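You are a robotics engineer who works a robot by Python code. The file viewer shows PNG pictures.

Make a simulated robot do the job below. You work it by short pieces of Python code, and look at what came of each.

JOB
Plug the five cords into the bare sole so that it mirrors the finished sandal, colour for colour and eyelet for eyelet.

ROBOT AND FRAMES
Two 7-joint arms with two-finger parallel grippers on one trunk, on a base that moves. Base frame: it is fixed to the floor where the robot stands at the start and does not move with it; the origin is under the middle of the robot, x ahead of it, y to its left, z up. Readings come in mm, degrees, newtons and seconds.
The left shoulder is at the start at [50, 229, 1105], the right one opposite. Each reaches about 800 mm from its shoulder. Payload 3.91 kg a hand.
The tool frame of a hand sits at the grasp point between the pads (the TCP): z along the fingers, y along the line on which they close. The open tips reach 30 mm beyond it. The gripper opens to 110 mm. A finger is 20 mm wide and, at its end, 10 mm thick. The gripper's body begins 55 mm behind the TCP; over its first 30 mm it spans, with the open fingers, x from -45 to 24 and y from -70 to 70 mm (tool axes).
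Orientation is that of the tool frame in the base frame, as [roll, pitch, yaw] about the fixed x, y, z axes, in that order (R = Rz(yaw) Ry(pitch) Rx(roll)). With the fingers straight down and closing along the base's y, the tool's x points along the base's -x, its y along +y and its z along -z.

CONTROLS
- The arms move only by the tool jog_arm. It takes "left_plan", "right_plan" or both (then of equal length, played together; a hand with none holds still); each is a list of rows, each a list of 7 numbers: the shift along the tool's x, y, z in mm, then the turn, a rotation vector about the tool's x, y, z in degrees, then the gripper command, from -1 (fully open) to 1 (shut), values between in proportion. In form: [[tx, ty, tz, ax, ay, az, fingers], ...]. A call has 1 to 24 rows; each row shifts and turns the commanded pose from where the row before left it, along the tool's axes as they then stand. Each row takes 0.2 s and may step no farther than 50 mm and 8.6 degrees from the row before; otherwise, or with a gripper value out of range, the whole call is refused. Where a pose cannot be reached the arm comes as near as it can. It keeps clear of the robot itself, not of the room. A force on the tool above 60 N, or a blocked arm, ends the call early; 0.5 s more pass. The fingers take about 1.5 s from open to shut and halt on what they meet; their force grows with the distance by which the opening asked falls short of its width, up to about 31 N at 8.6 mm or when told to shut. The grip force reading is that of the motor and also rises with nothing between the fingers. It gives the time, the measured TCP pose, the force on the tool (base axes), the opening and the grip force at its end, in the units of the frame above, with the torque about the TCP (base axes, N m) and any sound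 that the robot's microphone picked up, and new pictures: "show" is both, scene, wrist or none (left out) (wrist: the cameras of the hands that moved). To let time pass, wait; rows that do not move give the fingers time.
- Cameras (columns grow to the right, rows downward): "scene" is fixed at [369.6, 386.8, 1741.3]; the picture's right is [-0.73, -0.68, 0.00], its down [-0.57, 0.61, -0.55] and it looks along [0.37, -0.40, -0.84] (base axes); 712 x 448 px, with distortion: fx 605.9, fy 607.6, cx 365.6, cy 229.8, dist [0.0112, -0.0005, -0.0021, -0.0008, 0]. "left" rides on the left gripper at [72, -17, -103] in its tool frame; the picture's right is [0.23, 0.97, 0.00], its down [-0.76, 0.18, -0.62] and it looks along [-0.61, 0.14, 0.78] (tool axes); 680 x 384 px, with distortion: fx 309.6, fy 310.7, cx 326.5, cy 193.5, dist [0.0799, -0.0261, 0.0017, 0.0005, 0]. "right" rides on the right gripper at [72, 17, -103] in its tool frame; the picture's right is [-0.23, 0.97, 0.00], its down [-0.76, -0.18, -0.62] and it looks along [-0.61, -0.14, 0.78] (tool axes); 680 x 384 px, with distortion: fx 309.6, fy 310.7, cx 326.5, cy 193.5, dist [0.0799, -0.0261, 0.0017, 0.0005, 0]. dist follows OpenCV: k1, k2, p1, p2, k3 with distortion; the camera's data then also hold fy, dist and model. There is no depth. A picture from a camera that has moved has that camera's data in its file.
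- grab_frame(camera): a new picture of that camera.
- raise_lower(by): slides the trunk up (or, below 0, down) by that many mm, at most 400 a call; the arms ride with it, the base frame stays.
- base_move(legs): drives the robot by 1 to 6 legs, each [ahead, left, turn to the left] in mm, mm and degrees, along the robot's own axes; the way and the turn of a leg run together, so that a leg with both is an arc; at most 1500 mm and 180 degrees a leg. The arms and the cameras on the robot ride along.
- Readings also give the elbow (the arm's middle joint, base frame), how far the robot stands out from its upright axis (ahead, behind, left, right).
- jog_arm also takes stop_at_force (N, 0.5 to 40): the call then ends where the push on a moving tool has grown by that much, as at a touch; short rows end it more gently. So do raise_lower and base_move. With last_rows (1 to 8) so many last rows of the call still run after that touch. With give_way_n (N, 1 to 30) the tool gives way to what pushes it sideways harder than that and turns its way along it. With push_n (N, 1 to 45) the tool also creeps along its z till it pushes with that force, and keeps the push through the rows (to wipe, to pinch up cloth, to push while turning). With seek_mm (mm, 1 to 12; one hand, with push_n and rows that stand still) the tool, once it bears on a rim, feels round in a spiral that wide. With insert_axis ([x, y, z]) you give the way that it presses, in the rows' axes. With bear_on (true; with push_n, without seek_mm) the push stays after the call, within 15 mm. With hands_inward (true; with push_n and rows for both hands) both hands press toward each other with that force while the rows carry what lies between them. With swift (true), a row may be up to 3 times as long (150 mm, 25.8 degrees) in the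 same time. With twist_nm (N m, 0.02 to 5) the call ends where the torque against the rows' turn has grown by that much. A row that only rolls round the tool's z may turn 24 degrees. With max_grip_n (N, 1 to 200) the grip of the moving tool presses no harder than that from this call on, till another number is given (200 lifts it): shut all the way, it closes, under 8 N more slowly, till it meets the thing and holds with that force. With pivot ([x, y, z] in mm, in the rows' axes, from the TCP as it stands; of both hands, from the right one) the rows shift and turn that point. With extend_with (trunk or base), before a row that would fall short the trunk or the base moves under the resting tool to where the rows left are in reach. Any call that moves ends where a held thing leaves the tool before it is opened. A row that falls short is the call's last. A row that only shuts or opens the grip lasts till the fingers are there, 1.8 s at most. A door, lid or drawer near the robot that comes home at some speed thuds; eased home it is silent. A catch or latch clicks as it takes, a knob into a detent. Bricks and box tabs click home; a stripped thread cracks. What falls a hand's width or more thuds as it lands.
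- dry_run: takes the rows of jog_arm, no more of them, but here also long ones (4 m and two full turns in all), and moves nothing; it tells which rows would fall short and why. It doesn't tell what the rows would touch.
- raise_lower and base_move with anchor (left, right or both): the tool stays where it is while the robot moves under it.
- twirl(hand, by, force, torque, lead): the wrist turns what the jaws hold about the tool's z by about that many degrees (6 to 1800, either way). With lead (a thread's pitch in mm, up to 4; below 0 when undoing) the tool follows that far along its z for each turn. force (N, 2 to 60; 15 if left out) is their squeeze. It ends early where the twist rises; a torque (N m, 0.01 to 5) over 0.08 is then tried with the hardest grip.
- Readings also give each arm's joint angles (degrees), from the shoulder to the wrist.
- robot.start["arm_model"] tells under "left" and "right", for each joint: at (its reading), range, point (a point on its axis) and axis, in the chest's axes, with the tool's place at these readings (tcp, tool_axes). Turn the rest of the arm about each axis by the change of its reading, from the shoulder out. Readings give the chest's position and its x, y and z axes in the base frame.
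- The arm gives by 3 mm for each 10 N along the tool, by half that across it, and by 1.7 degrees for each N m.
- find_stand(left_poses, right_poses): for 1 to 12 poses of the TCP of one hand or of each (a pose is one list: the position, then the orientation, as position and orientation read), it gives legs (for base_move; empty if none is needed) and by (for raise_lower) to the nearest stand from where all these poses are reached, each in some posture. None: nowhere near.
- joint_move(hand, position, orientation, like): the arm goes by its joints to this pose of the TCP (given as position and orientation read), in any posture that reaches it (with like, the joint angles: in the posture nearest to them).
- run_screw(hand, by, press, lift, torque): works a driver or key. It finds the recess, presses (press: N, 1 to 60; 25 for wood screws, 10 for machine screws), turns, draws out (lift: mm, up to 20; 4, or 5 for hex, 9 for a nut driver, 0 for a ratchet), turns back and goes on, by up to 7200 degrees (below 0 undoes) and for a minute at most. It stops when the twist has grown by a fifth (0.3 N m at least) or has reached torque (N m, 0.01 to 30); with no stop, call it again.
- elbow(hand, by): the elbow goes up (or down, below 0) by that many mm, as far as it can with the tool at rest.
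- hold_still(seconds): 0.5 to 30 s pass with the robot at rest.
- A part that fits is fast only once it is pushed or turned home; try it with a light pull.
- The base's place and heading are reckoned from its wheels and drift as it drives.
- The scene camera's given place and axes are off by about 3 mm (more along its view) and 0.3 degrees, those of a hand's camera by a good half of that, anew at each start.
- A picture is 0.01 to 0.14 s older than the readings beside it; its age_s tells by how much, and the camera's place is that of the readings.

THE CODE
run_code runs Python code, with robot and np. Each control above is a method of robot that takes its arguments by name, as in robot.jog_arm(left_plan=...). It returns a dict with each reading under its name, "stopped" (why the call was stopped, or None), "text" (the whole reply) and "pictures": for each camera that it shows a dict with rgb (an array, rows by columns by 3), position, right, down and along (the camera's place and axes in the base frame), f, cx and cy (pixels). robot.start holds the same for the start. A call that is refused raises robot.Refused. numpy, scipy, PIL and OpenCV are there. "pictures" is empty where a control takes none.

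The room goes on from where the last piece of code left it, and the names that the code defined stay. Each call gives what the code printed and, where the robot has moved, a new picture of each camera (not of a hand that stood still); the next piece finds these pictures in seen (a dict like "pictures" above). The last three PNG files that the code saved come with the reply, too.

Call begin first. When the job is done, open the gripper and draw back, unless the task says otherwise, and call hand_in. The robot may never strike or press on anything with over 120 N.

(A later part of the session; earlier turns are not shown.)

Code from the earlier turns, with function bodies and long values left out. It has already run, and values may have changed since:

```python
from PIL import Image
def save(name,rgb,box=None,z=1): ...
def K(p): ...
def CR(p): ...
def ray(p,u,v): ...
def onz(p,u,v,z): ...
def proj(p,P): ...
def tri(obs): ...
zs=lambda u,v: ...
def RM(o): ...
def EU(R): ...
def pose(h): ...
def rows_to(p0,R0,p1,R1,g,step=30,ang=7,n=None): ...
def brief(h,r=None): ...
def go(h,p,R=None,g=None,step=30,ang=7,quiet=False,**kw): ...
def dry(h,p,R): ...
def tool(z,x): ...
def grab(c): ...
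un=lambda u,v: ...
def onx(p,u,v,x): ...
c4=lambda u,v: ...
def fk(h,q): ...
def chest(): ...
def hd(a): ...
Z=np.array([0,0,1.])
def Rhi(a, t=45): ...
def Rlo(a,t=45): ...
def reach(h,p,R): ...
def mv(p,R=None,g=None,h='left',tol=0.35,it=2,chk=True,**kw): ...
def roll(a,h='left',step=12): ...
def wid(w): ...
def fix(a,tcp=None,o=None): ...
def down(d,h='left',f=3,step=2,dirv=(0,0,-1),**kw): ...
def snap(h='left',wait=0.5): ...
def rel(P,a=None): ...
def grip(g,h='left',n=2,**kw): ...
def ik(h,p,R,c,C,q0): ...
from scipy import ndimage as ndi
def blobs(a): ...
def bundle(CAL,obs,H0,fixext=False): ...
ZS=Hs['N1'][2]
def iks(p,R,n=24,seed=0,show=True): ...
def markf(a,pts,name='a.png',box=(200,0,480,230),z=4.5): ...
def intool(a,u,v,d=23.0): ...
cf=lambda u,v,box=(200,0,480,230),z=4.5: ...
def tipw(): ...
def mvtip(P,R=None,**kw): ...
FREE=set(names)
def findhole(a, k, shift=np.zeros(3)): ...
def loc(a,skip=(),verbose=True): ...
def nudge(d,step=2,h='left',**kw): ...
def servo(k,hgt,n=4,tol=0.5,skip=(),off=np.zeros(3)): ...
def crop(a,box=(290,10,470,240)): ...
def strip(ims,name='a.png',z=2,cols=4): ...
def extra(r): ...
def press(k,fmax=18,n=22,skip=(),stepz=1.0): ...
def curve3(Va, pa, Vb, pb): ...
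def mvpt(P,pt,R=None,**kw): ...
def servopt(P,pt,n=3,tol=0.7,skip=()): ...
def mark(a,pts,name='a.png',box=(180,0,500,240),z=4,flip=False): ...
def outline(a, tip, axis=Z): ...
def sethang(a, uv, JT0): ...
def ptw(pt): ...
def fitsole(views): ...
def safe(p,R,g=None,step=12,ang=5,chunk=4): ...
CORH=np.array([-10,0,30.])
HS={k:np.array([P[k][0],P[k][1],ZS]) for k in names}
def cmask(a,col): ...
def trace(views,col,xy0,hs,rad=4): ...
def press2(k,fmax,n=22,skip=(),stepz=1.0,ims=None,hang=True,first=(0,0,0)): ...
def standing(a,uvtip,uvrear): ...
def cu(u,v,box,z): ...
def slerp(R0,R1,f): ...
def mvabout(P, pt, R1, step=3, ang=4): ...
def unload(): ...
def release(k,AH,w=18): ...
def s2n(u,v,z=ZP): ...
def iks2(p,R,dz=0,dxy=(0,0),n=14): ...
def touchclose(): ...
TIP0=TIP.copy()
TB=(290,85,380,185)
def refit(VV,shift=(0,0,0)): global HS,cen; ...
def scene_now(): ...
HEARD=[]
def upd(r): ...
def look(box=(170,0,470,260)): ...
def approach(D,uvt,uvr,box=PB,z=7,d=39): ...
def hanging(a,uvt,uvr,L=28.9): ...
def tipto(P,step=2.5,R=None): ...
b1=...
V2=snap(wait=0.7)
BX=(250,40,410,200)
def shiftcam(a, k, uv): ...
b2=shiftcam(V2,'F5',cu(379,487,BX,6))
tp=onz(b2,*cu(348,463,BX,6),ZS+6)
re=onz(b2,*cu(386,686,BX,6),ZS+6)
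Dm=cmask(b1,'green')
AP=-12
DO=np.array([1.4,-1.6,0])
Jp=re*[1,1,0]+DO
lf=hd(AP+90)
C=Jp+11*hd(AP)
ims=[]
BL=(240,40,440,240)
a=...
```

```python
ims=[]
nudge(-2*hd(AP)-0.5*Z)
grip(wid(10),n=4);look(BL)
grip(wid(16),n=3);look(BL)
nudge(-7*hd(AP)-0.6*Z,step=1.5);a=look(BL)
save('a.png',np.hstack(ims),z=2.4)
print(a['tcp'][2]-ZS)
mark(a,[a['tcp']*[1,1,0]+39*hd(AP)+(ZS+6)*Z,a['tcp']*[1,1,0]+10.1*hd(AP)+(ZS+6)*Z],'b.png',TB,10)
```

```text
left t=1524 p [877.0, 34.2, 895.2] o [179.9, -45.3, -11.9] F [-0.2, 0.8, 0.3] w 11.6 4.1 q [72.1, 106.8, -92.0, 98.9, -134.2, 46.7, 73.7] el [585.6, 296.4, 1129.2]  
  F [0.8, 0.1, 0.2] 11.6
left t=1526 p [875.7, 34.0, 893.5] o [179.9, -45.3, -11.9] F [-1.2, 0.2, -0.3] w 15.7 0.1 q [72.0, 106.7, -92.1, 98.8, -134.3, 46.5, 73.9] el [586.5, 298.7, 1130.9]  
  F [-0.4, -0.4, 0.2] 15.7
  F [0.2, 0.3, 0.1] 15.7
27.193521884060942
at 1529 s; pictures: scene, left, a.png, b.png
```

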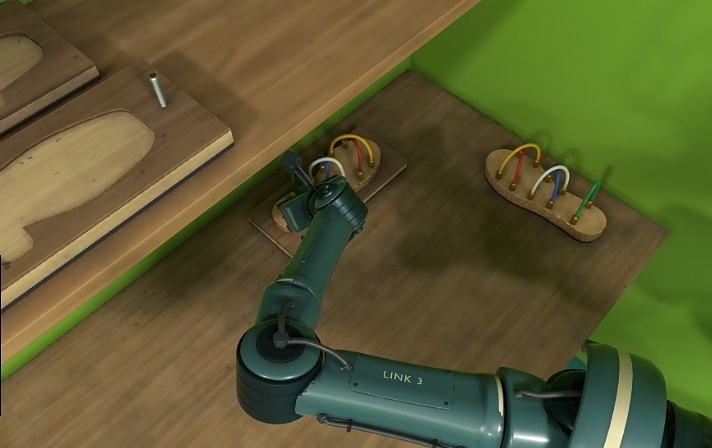

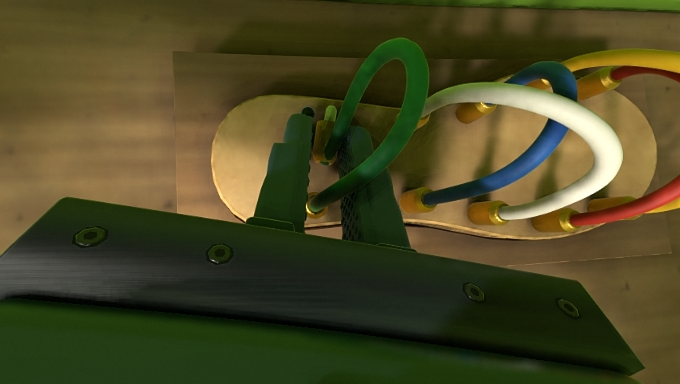

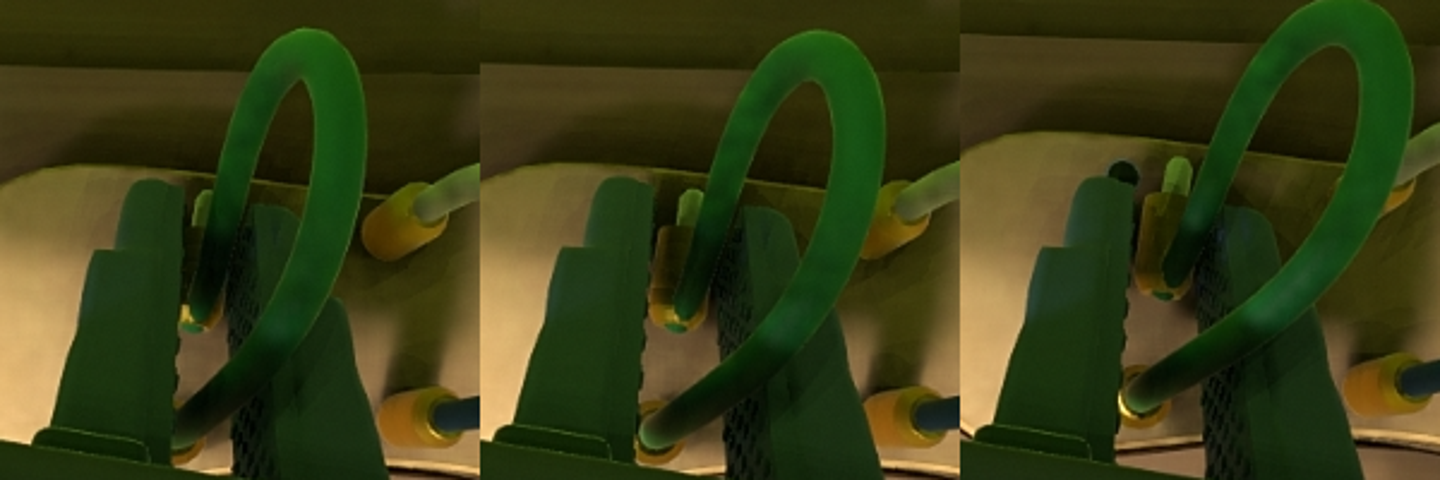

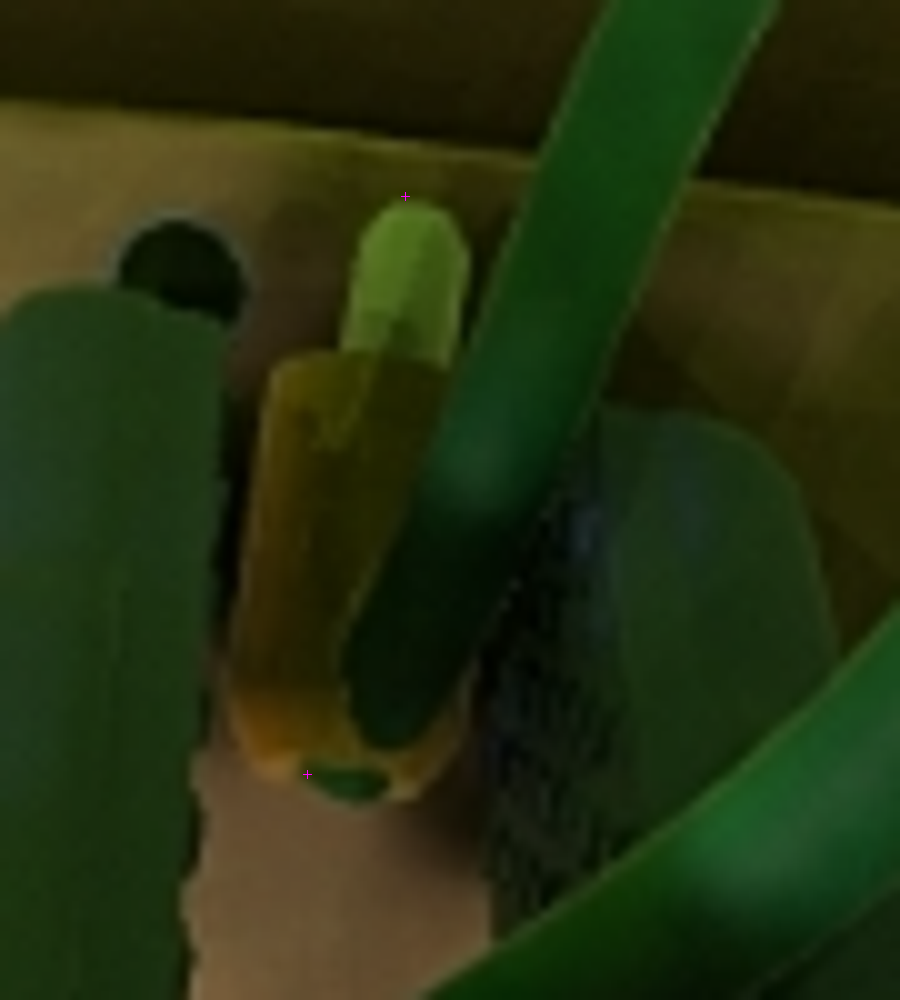

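```python
nudge(0.4*Z+0.3*hd(AP));grip(1,n=3)
D1=snap(wait=0.5);print(D1['tcp'][2]-ZS-6);mark(D1,[D1['tcp']+D1['R']@TIP0],'b.png',TB,10)
JB=np.array([-8.8,0.5,23.4]);print(ptw(JB))
ims=[];BL=(160,0,520,260)
mvabout([885,35,ZS+35],JB,Rhi(-10,43),step=3);look(BL)
mvabout([893,38,ZS+65],JB,Rhi(-8,38),step=3);look(BL)
mvabout([897,41,ZS+90],JB,Rhi(-6,34),step=3);a=look(BL)
save('a.png',np.hstack(ims),z=1.5)
```

```text
left t=1530 p [870.3, 35.4, 894.1] o [179.9, -45.3, -11.9] F [0.3, 0.1, -0.8] w 10.0 30.8 q [71.9, 107.5, -92.2, 100.5, -135.0, 47.1, 74.9] el [584.4, 302.1, 1130.1]  
23.59352188406092
[880.51  32.82 871.39]
left t=1533 p [875.6, 37.2, 923.9] o [-180.0, -43.1, -9.9] F [0.6, 0.1, -0.6] w 10.0 31.4 q [72.4, 107.7, -86.3, 99.2, -127.5, 53.0, 68.2] el [584.8, 300.0, 1132.3]  
  F [0.1, -1.1, 0.5] 10.0
left t=1536 p [885.8, 37.8, 952.8] o [-179.9, -38.1, -7.8] F [0.1, 0.6, -0.3] w 10.0 31.1 q [73.5, 105.8, -79.3, 93.7, -117.7, 61.3, 58.4] el [587.4, 293.0, 1128.6]  
  F [-0.8, 0.1, -0.4] 10.0
left t=1538 p [890.9, 44.2, 978.8] o [179.9, -33.6, -6.1] F [-0.3, -0.4, -0.4] w 10.0 30.5 q [74.7, 104.1, -73.6, 88.8, -112.1, 69.4, 51.9] el [592.3, 285.0, 1125.4]  
  F [1.3, 0.1, 0.5] 10.0
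at 1539 s; pictures: scene, left, b.png, a.png
```

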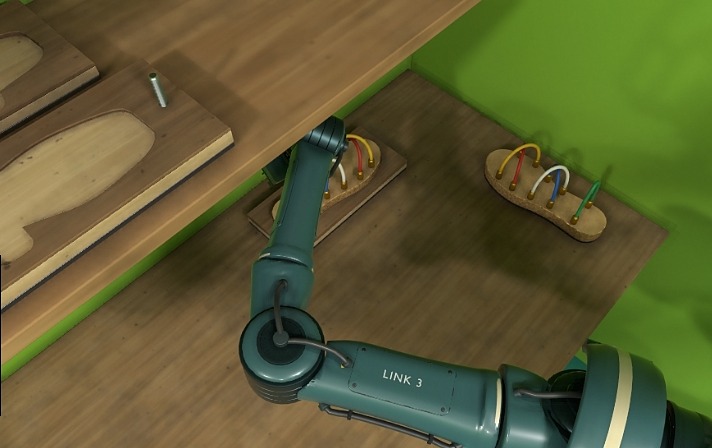

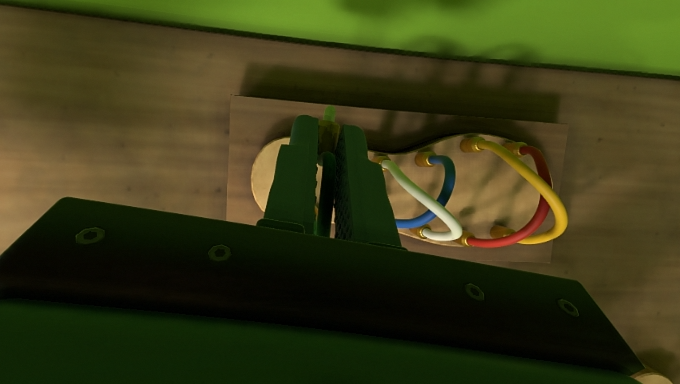

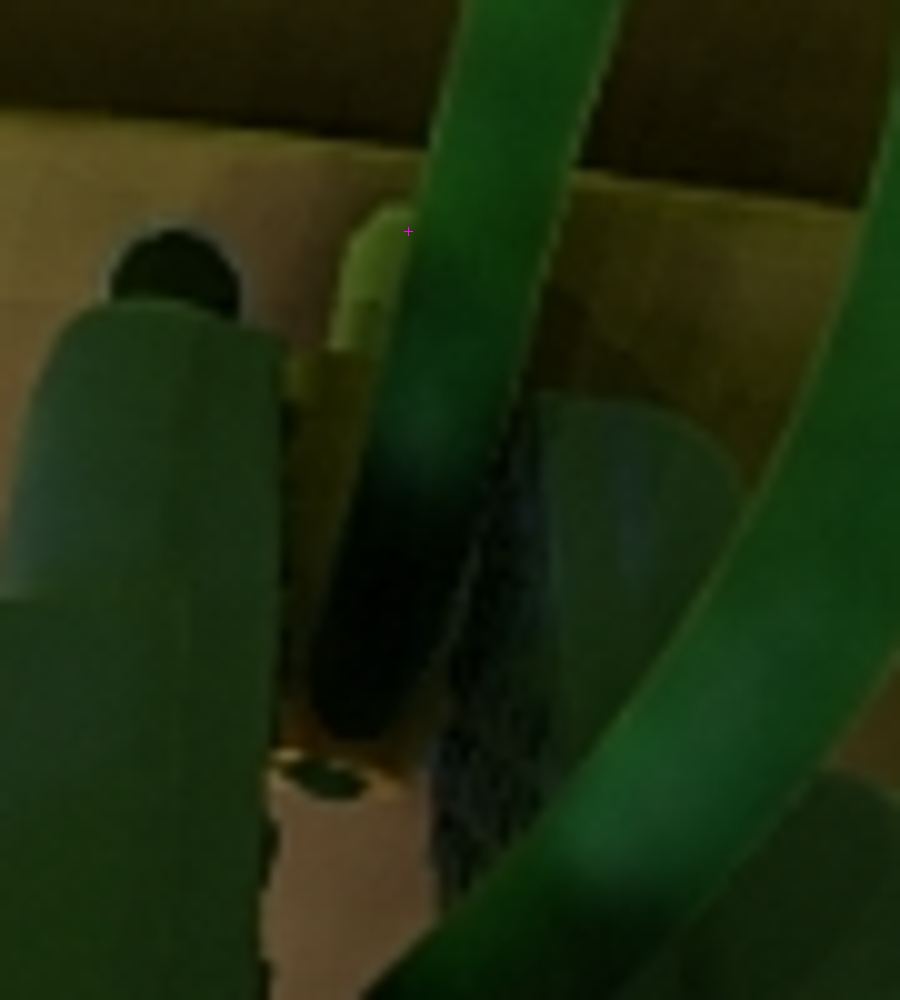

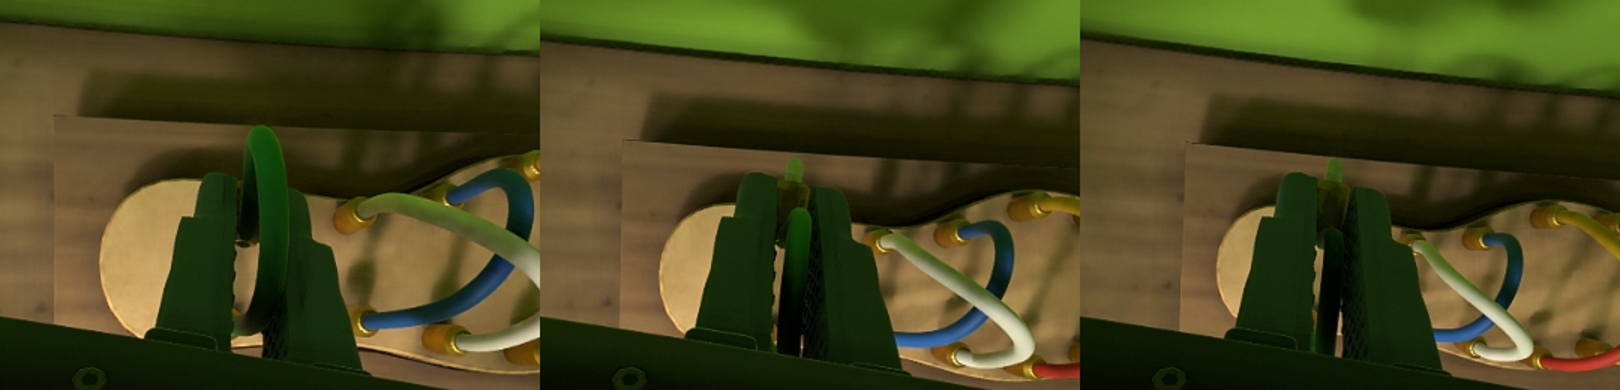

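```python
mark(a,[a['tcp']+a['R']@TIP0],'b.png',TB,10)
R0=Rhi(-6,34);R1=Rlo(-88);ims=[];BL=(120,0,560,260)
mvabout([898,42,ZS+90],JB,slerp(R0,R1,0.25),step=3);look(BL)
mvabout([900,43,ZS+86],JB,slerp(R0,R1,0.5),step=3);look(BL)
mvabout([902,43,ZS+78],JB,slerp(R0,R1,0.75),step=3);look(BL)
mvabout([903,42,ZS+60],JB,R1,step=3);a=look(BL)
save('a.png',np.vstack([np.hstack(ims[:2]),np.hstack(ims[2:])]),z=1.6)
mark(a,[a['tcp']+a['R']@TIP0],'c.png',TB,10)
```

```text
left t=1541 p [898.4, 48.8, 980.4] o [165.8, -16.0, 20.6] F [-0.1, -0.1, -0.6] w 10.0 31.3 q [77.0, 99.2, -69.8, 74.0, -97.8, 77.9, 62.4] el [605.0, 262.5, 1117.2]  
  F [0.7, 1.0, -0.3] 10.0
left t=1544 p [904.0, 56.0, 971.5] o [161.3, 5.2, 41.5] F [-0.2, 1.1, 0.3] w 10.3 31.1 q [77.5, 96.7, -70.2, 60.0, -82.2, 80.6, 73.9] el [611.5, 249.9, 1113.5]  
  F [1.1, 0.1, -0.4] 10.2
left t=1546 p [904.2, 61.5, 959.0] o [164.7, 26.7, 62.5] F [-0.1, -0.1, -1.4] w 10.3 31.4 q [76.3, 96.4, -75.2, 49.8, -61.8, 79.0, 85.7] el [611.5, 249.7, 1112.6]  
  F [0.1, 0.2, -0.2] 10.3
left t=1548 p [900.8, 65.5, 933.5] o [-179.5, 45.1, 92.5] F [-0.3, 0.2, -1.0] w 10.3 31.3 q [74.3, 99.1, -89.0, 47.8, -32.9, 71.0, 96.9] el [605.0, 264.5, 1110.7]  
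  F [-0.1, 0.4, -1.2] 10.3
at 1549 s; pictures: scene, left, b.png, a.png, c.png
```

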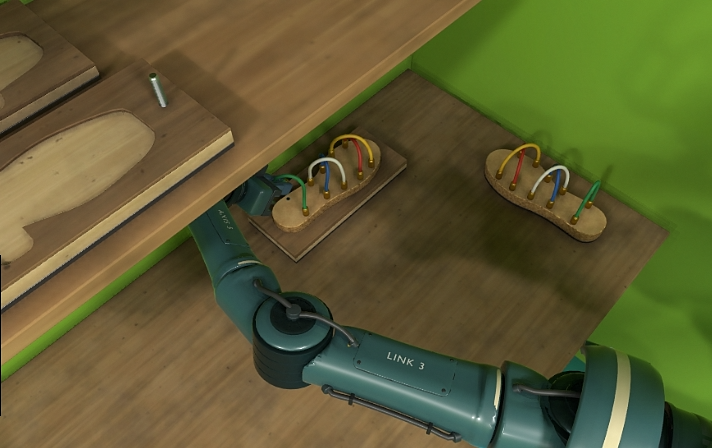

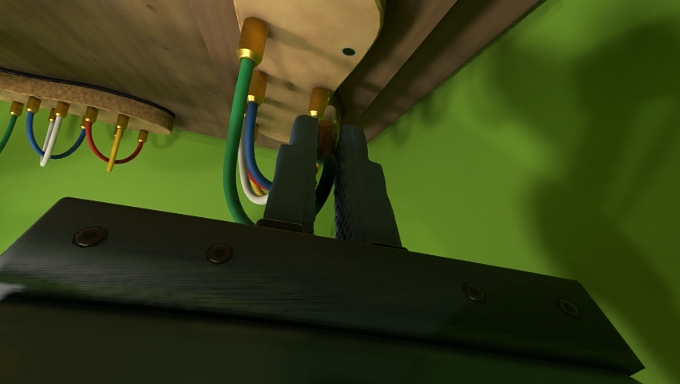

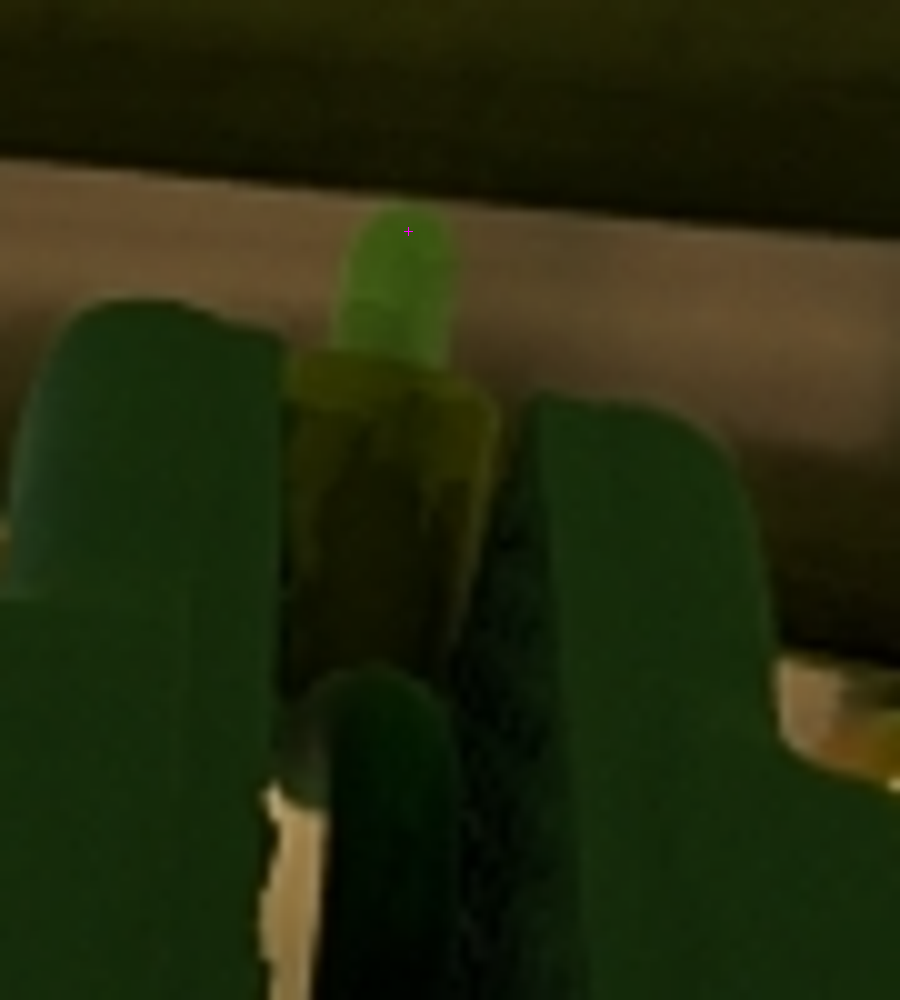

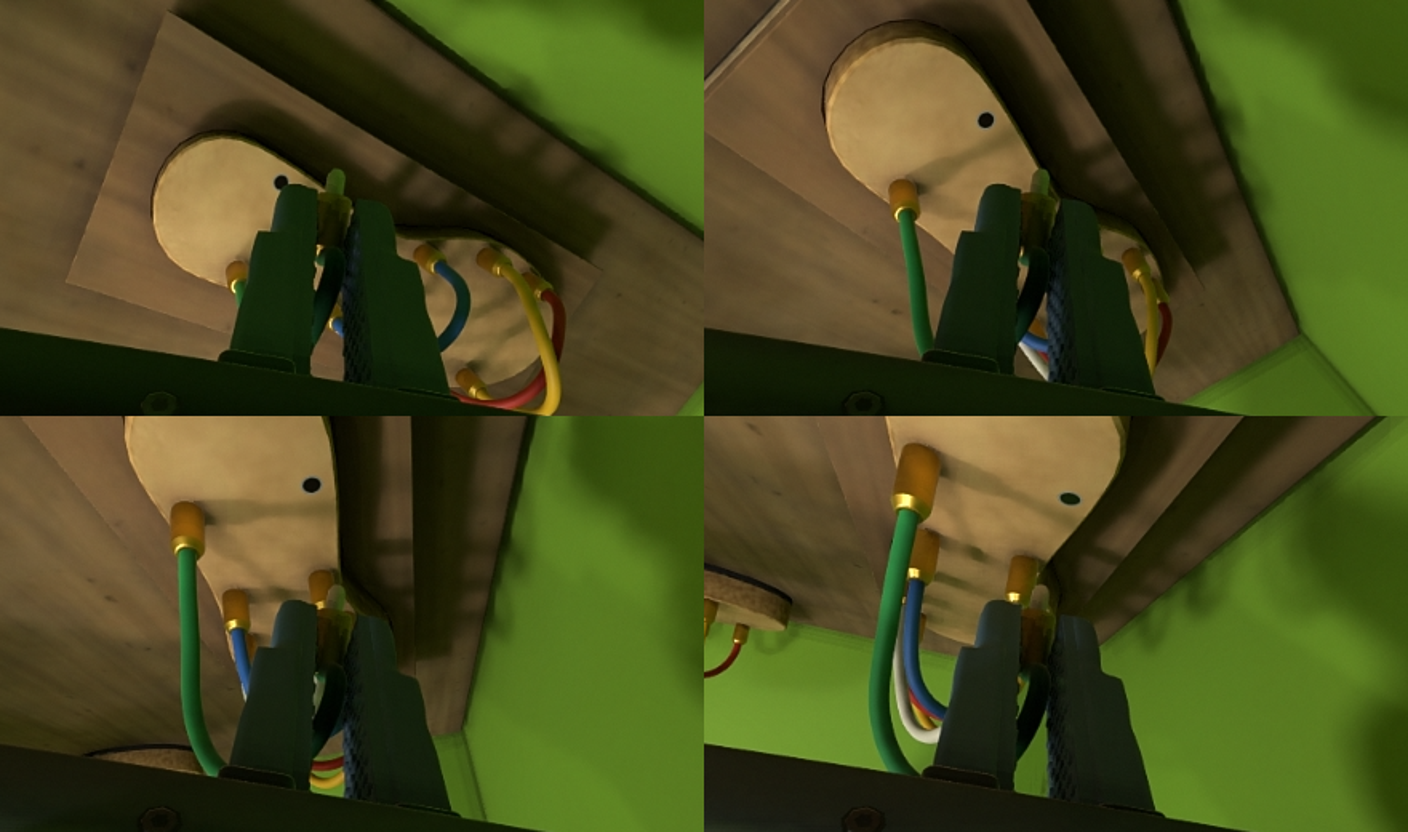

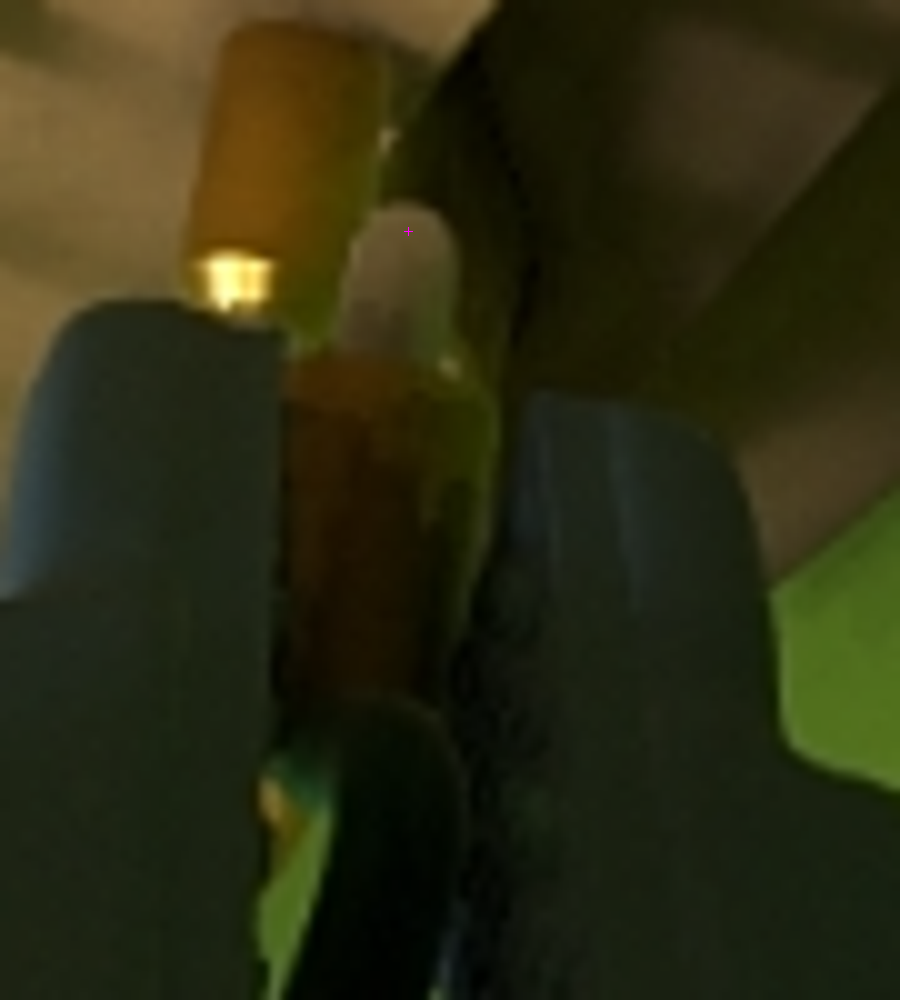

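```python
TIP=intool(a,*cu(410,200,TB,10),d=23.0);print(TIP)
AH=-86
mvabout(HS['F5']+8*Z+[1.5,0,0],TIP,Rlo(AH),step=2)
b=servo('F5',3)
markf(b,[b['tcp']+b['R']@TIP,HS['F5'],HS['N5'],HS['N5']+20.5*Z],'b.png',(225,60,365,160),7)
b,ims,sn=press2('F5',4,n=10,hang=False);print(sn)
strip(ims[-8:],'a.png');markf(snap(wait=0),[],'c.png',(295,70,365,150),12)
```

```text
[11.62  0.47 44.14]
left t=1552 p [903.1, 62.1, 912.8] o [179.6, 45.1, 93.8] F [0.2, 0.2, -0.5] w 9.9 30.8 q [73.1, 98.8, -93.3, 49.2, -28.2, 65.7, 95.0] el [610.4, 264.6, 1110.8]  
loc ['F5'] d [-2.25 -0.27  0.12 -0.    0.01 -0.  ] res 0.1
err [ 1.16  0.1  -5.93] F [0.3, -0.1, 0.2]
loc ['F5'] d [-3.19 -0.35  0.29 -0.    0.01 -0.  ] res 0.1
err [0.24 1.58 0.3 ] F [0.6, -0.7, 0.0]
loc ['F5'] d [-2.1   0.04 -0.56  0.    0.01 -0.  ] res 0.1
err [-0.39 -1.42 -1.04] F [0.2, 0.3, 0.3]
loc ['F5'] d [-2.09 -0.45  0.6  -0.01  0.01 -0.  ] res 0.1
err [-1.    0.68  0.6 ] F [-0.3, -0.4, 0.3]
loc ['F5'] d [-2.1  -0.22  0.04 -0.    0.01 -0.  ] res 0.1
err [ 0.31 -0.46 -0.55] F [0.3, 0.3, 0.2]
no holes
0 [ 2.15 -0.43  2.61] [0.3, -0.1, -0.2] 9.9 []
no holes
1 [1.75 0.67 1.51] [-0.5, -0.1, 0.2] 9.9 []
no holes
2 [ 2.95 -0.33  0.71] [-1.0, -0.1, -0.2] 9.9 []
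no holes
3 [ 1.35  0.57 -0.89] [0.6, -0.8, 0.3] 9.9 []
no holes
4 [ 1.28 -0.5  -2.25] [0.4, -0.3, 1.5] 9.9 []
no holes
5 [ 0.96  0.4  -3.25] [0.9, -0.3, 2.1] 9.9 []
no holes
6 [ 2.08  0.28 -2.47] [0.8, -0.1, 3.3] 9.9 []
no holes
7 [ 1.41  0.1  -3.83] [1.1, -0.3, 5.5] 9.9 []
False
at 1565 s; pictures: scene, left, b.png, a.png, c.png
```

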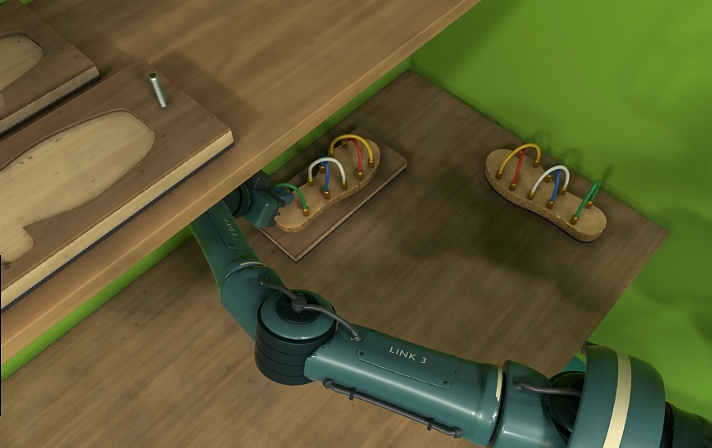

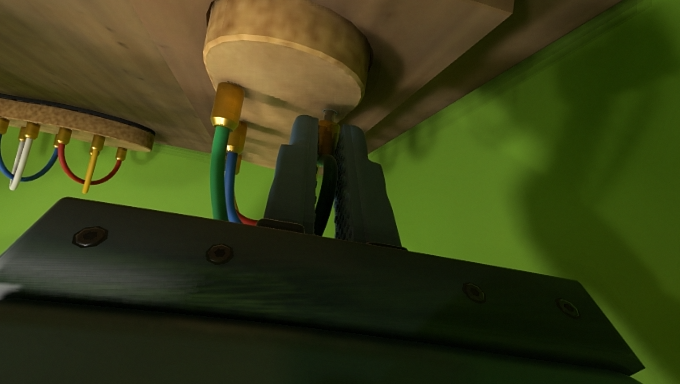

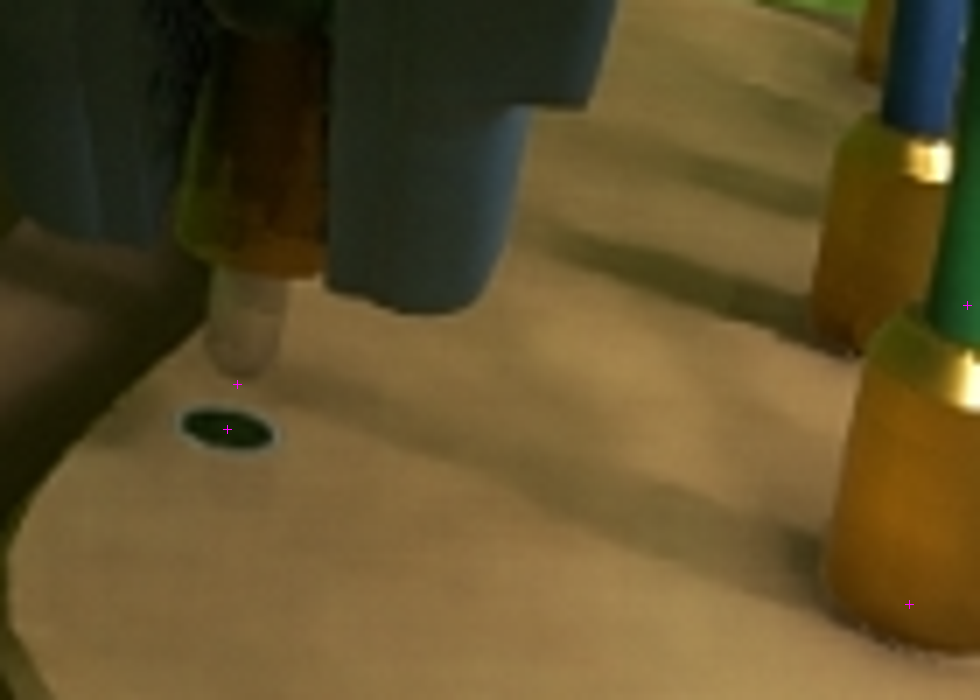

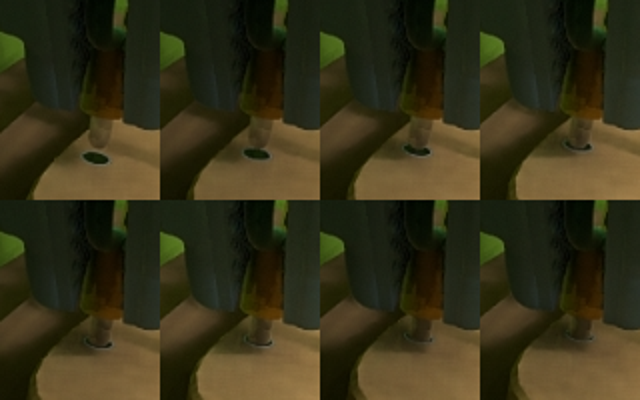

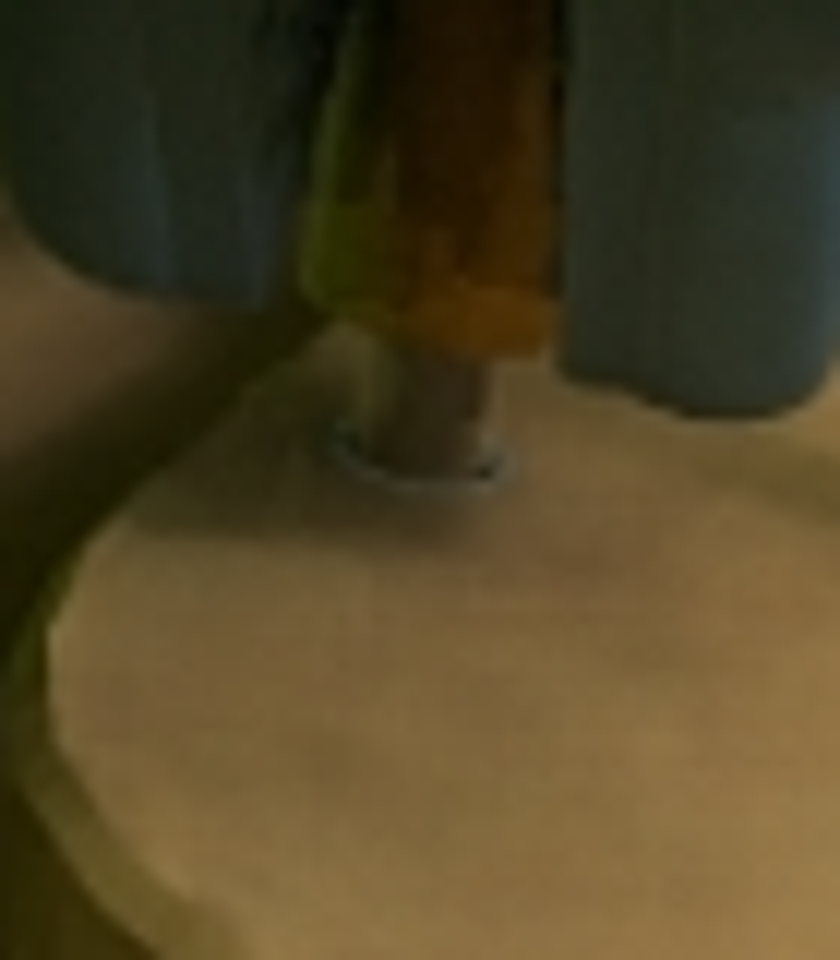

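```python
b,ims,sn=press2('F5',20,n=20,hang=False);print(sn)
if sn:
    unload();FREE.discard('F5');ims=[];BL=(200,40,460,260)
    grip(wid(17),n=3);look(BL);grip(wid(26),n=3);look(BL)
    nudge(-14*hd(AH)+4*Z,step=2);look(BL);nudge(-25*hd(AH)+10*Z,step=4);look(BL)
    save('a.png',np.hstack(ims)[::-1,::-1],z=1.6)
```

```text
no holes
0 [ 1.31  0.03 -3.99] [0.4, -1.5, 5.8] 9.9 []
no holes
1 [ 1.39  0.62 -4.5 ] [2.1, 0.1, 7.9] 9.9 []
no holes
2 [ 1.3   0.7  -4.91] [0.7, 0.1, 7.8] 9.9 []
no holes
3 [ 1.3   1.4  -5.61] [0.4, -0.6, 8.8] 9.9 []
no holes
4 [ 1.35  1.37 -6.02] [0.2, -0.9, 11.2] 9.9 []
no holes
5 [ 1.29 -0.09 -6.18] [-0.1, -0.2, 11.2] 9.9 []
no holes
6 [ 1.25 -0.1  -6.28] [0.6, -0.9, 12.3] 9.9 []
   >>> heard: snap
no holes
7 [ 1.01  1.14 -9.27] [0.9, -2.6, 10.0] 9.9 ['heard: snap']
True
unloaded [ 0.2 -2.1  4. ]
left t=1578 p [903.0, 63.2, 894.4] o [179.5, 45.4, 93.7] F [0.5, 0.1, 0.7] w 17.1 0.1 q [71.9, 97.6, -97.2, 47.8, -22.7, 64.3, 91.1] el [607.5, 256.0, 1109.6]  
  F [-0.2, -0.4, -0.1] 17.1
left t=1579 p [903.0, 63.2, 894.5] o [179.5, 45.4, 93.7] F [-0.3, -0.5, -0.2] w 26.1 0.1 q [71.9, 97.6, -97.2, 47.8, -22.7, 64.3, 91.1] el [607.5, 256.0, 1109.6]  
  F [0.3, 0.6, 0.0] 26.1
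  F [0.7, -0.7, 0.4] 26.1
  F [0.5, -0.6, -0.3] 26.1
at 1585 s; pictures: scene, left, a.png
```

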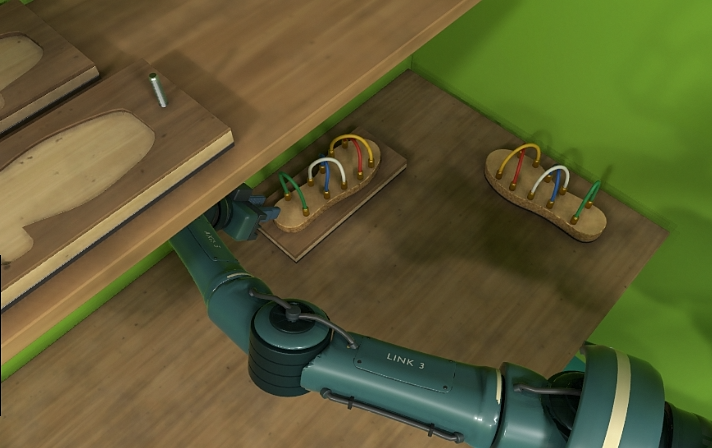

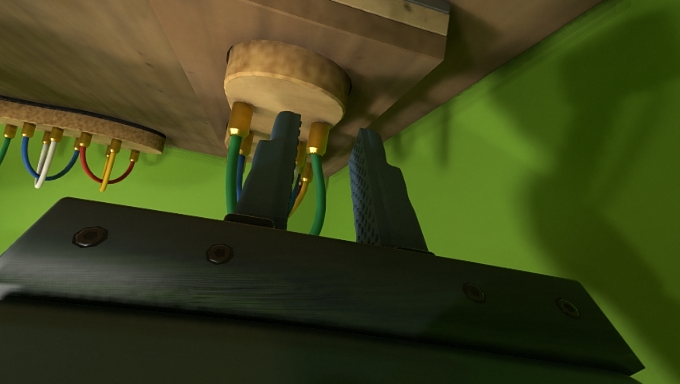

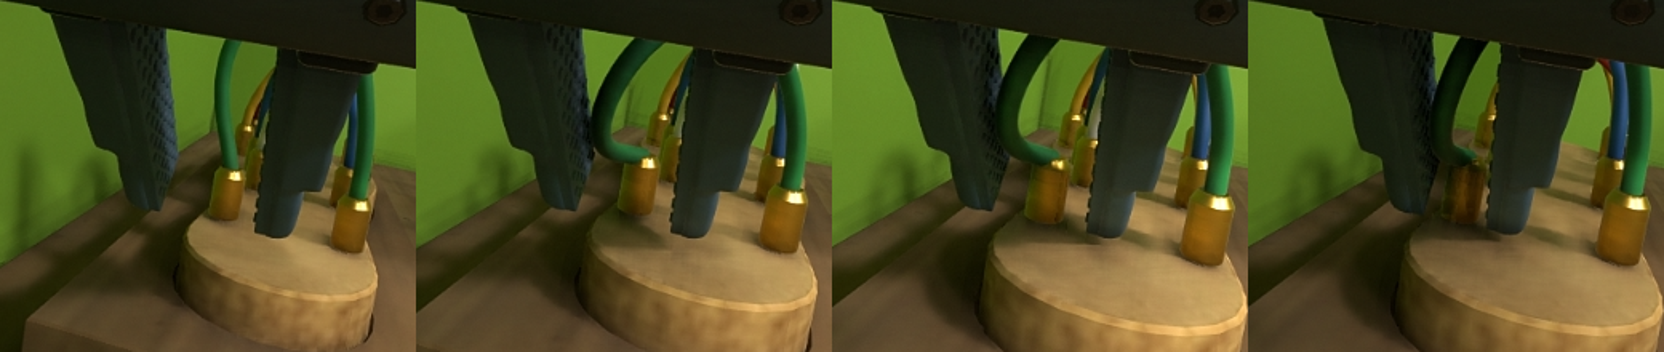

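```python
nudge(-35*hd(AH)+35*Z,step=6);grip(-1,n=4)
safe([790,130,1000],Rlo(-74))
roll(180)
safe([790,20,1030],Rhi(-30,40))
safe([815,-45,1040],Rhi(0,35))
TV=snap(wait=0.8);save('a.png',TV['rgb'],box=(190,20,480,200),z=4.5)
safe([700,-120,1050],Rhi(-50,38))
safe([600,-230,1040],Rhi(-85,32))
FV=snap(wait=0.8);save('b.png',FV['rgb'],box=(170,0,500,200),z=4)
```

```text
left t=1589 p [898.8, 138.0, 940.7] o [179.9, 45.1, 94.1] F [0.4, -0.4, 0.5] w 109.9 0.1 q [69.4, 104.5, -90.4, 44.4, -25.6, 75.1, 90.0] el [589.1, 284.3, 1123.7]  
left t=1592 p [788.1, 129.1, 1002.1] o [179.7, 44.7, 105.5] F [-0.6, 0.5, -0.4] w 109.9 0.0 q [63.7, 134.2, -82.2, 94.0, -31.5, 51.3, 114.3] el [482.0, 379.9, 1195.3]  
left t=1596 p [789.9, 130.6, 1001.0] o [-179.4, -45.0, -74.5] F [0.7, 0.1, 0.8] w 109.9 0.0 q [100.1, 131.2, -84.5, 93.9, -64.7, 70.7, -46.1] el [490.9, 387.2, 1065.9]  
left t=1599 p [789.2, 18.9, 1028.6] o [179.6, -39.9, -30.1] F [0.2, 1.0, -0.2] w 109.9 0.0 q [79.8, 118.1, -71.3, 114.6, -106.0, 64.6, 40.2] el [543.1, 347.3, 1138.5]  
left t=1601 p [816.3, -44.9, 1039.9] o [-179.5, -34.9, -0.1] F [-0.5, -0.9, -0.3] w 109.9 0.0 q [75.1, 92.1, -59.5, 99.7, -120.8, 95.3, 70.3] el [618.4, 228.8, 1113.3]  
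left t=1606 p [697.7, -122.2, 1050.9] o [-180.0, -38.1, -50.0] F [-0.2, -0.7, 1.2] w 109.9 0.0 q [77.2, 97.7, -59.6, 118.6, -104.5, 75.4, 41.0] el [609.2, 257.9, 1120.5]  
left t=1610 p [601.1, -229.9, 1039.2] o [-180.0, -32.1, -85.0] F [-0.7, 0.5, -1.0] w 109.9 0.0 q [76.9, 76.2, -56.8, 111.4, -95.3, 79.7, 17.7] el [639.3, 146.9, 1096.7]
at 1611 s; pictures: scene, left, a.png, b.png
```

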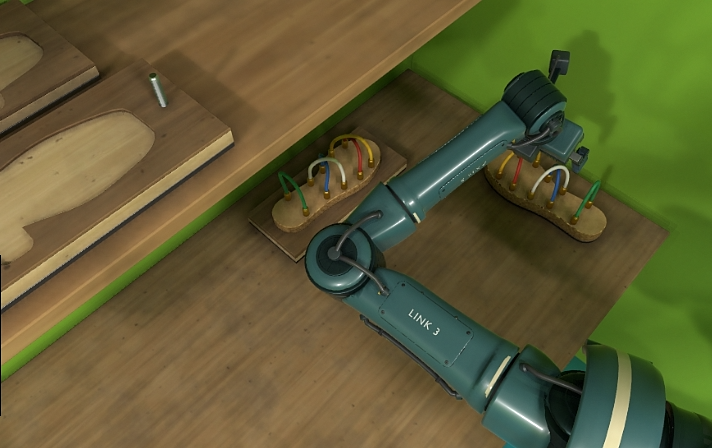

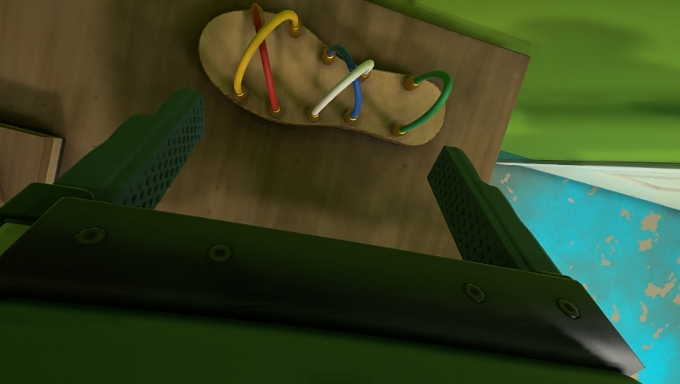

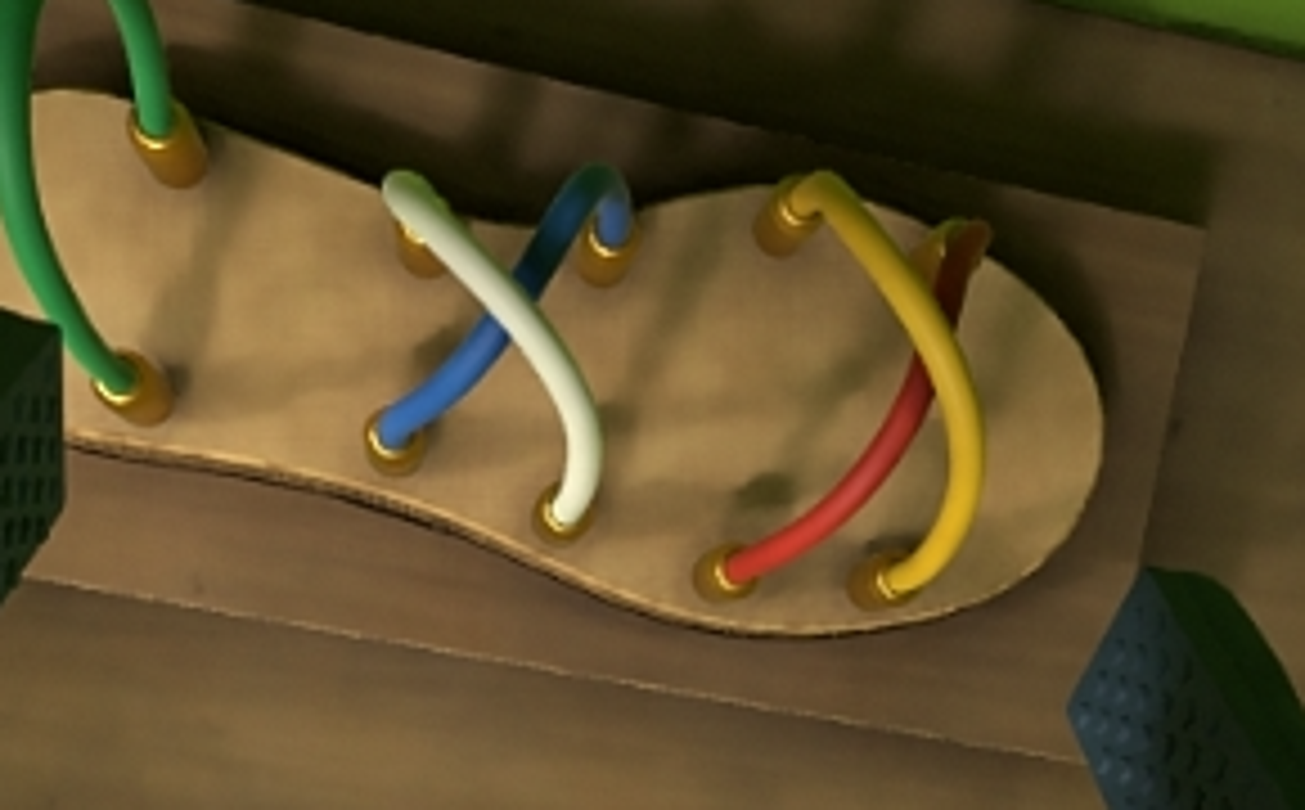

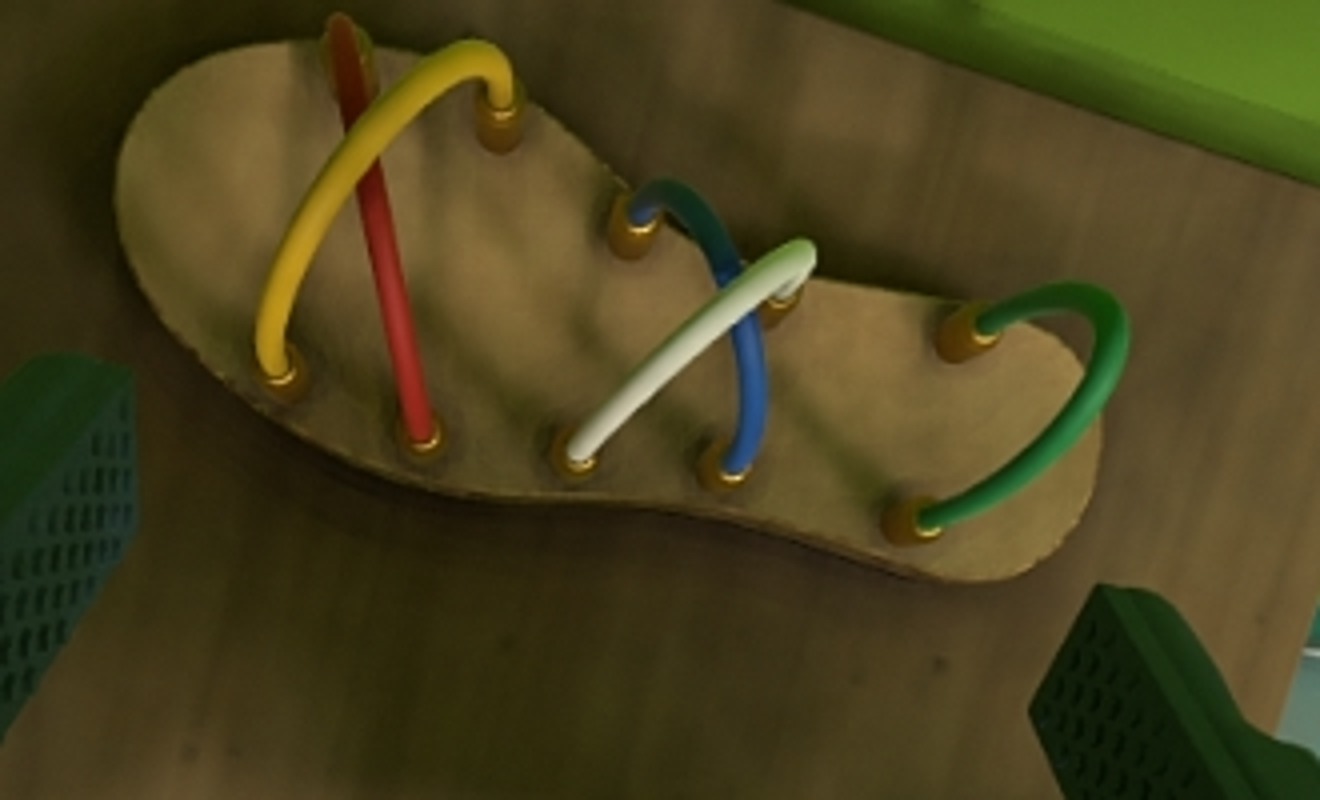

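```python
safe([690,-100,1045],Rhi(-45,40))
safe([720,-30,1010],Rhi(-5,45))
roll(180)
safe([765,-35,935],Rlo(0,45),step=8)
SV=snap(wait=0.8);Image.fromarray(SV['rgb'][30:240,170:510][::-1,::-1]).resize((340*4,210*4),Image.BICUBIC).save('a.png')
print(HEARD)
```

```text
left t=1615 p [691.9, -100.2, 1044.6] o [-180.0, -39.8, -45.0] F [0.8, 0.2, -0.6] w 109.9 0.1 q [71.1, 103.1, -55.2, 124.1, -106.4, 73.5, 48.3] el [597.3, 279.8, 1127.7]  
left t=1618 p [719.5, -29.8, 1010.9] o [179.9, -45.2, -4.7] F [-0.1, -0.2, -0.4] w 109.9 0.0 q [64.5, 104.4, -58.8, 129.7, -126.4, 91.2, 89.8] el [591.9, 283.1, 1137.0]  
left t=1622 p [719.1, -30.1, 1011.1] o [179.6, 45.2, 174.8] F [-0.8, -0.2, -0.5] w 109.9 0.0 q [46.4, 108.2, -44.9, 129.8, -123.9, 85.8, -86.5] el [588.5, 279.3, 1171.7]  
left t=1625 p [763.7, -34.6, 933.8] o [-179.4, 44.9, -179.6] F [-0.1, 0.3, 0.1] w 109.9 0.2 q [39.6, 101.8, -52.9, 119.8, -134.4, 78.4, -79.1] el [606.9, 258.1, 1151.8]  
[(691.3, 'heard: snap'), (848.2, 'heard: snap'), (938.7, 'heard: snap'), (1050.4, 'heard: snap'), (1166.0, 'heard: snap'), (1304.1, 'heard: snap'), (1481.5, 'heard: snap'), (1573.9, 'heard: snap')]
at 1626 s; pictures: scene, left, a.png
```

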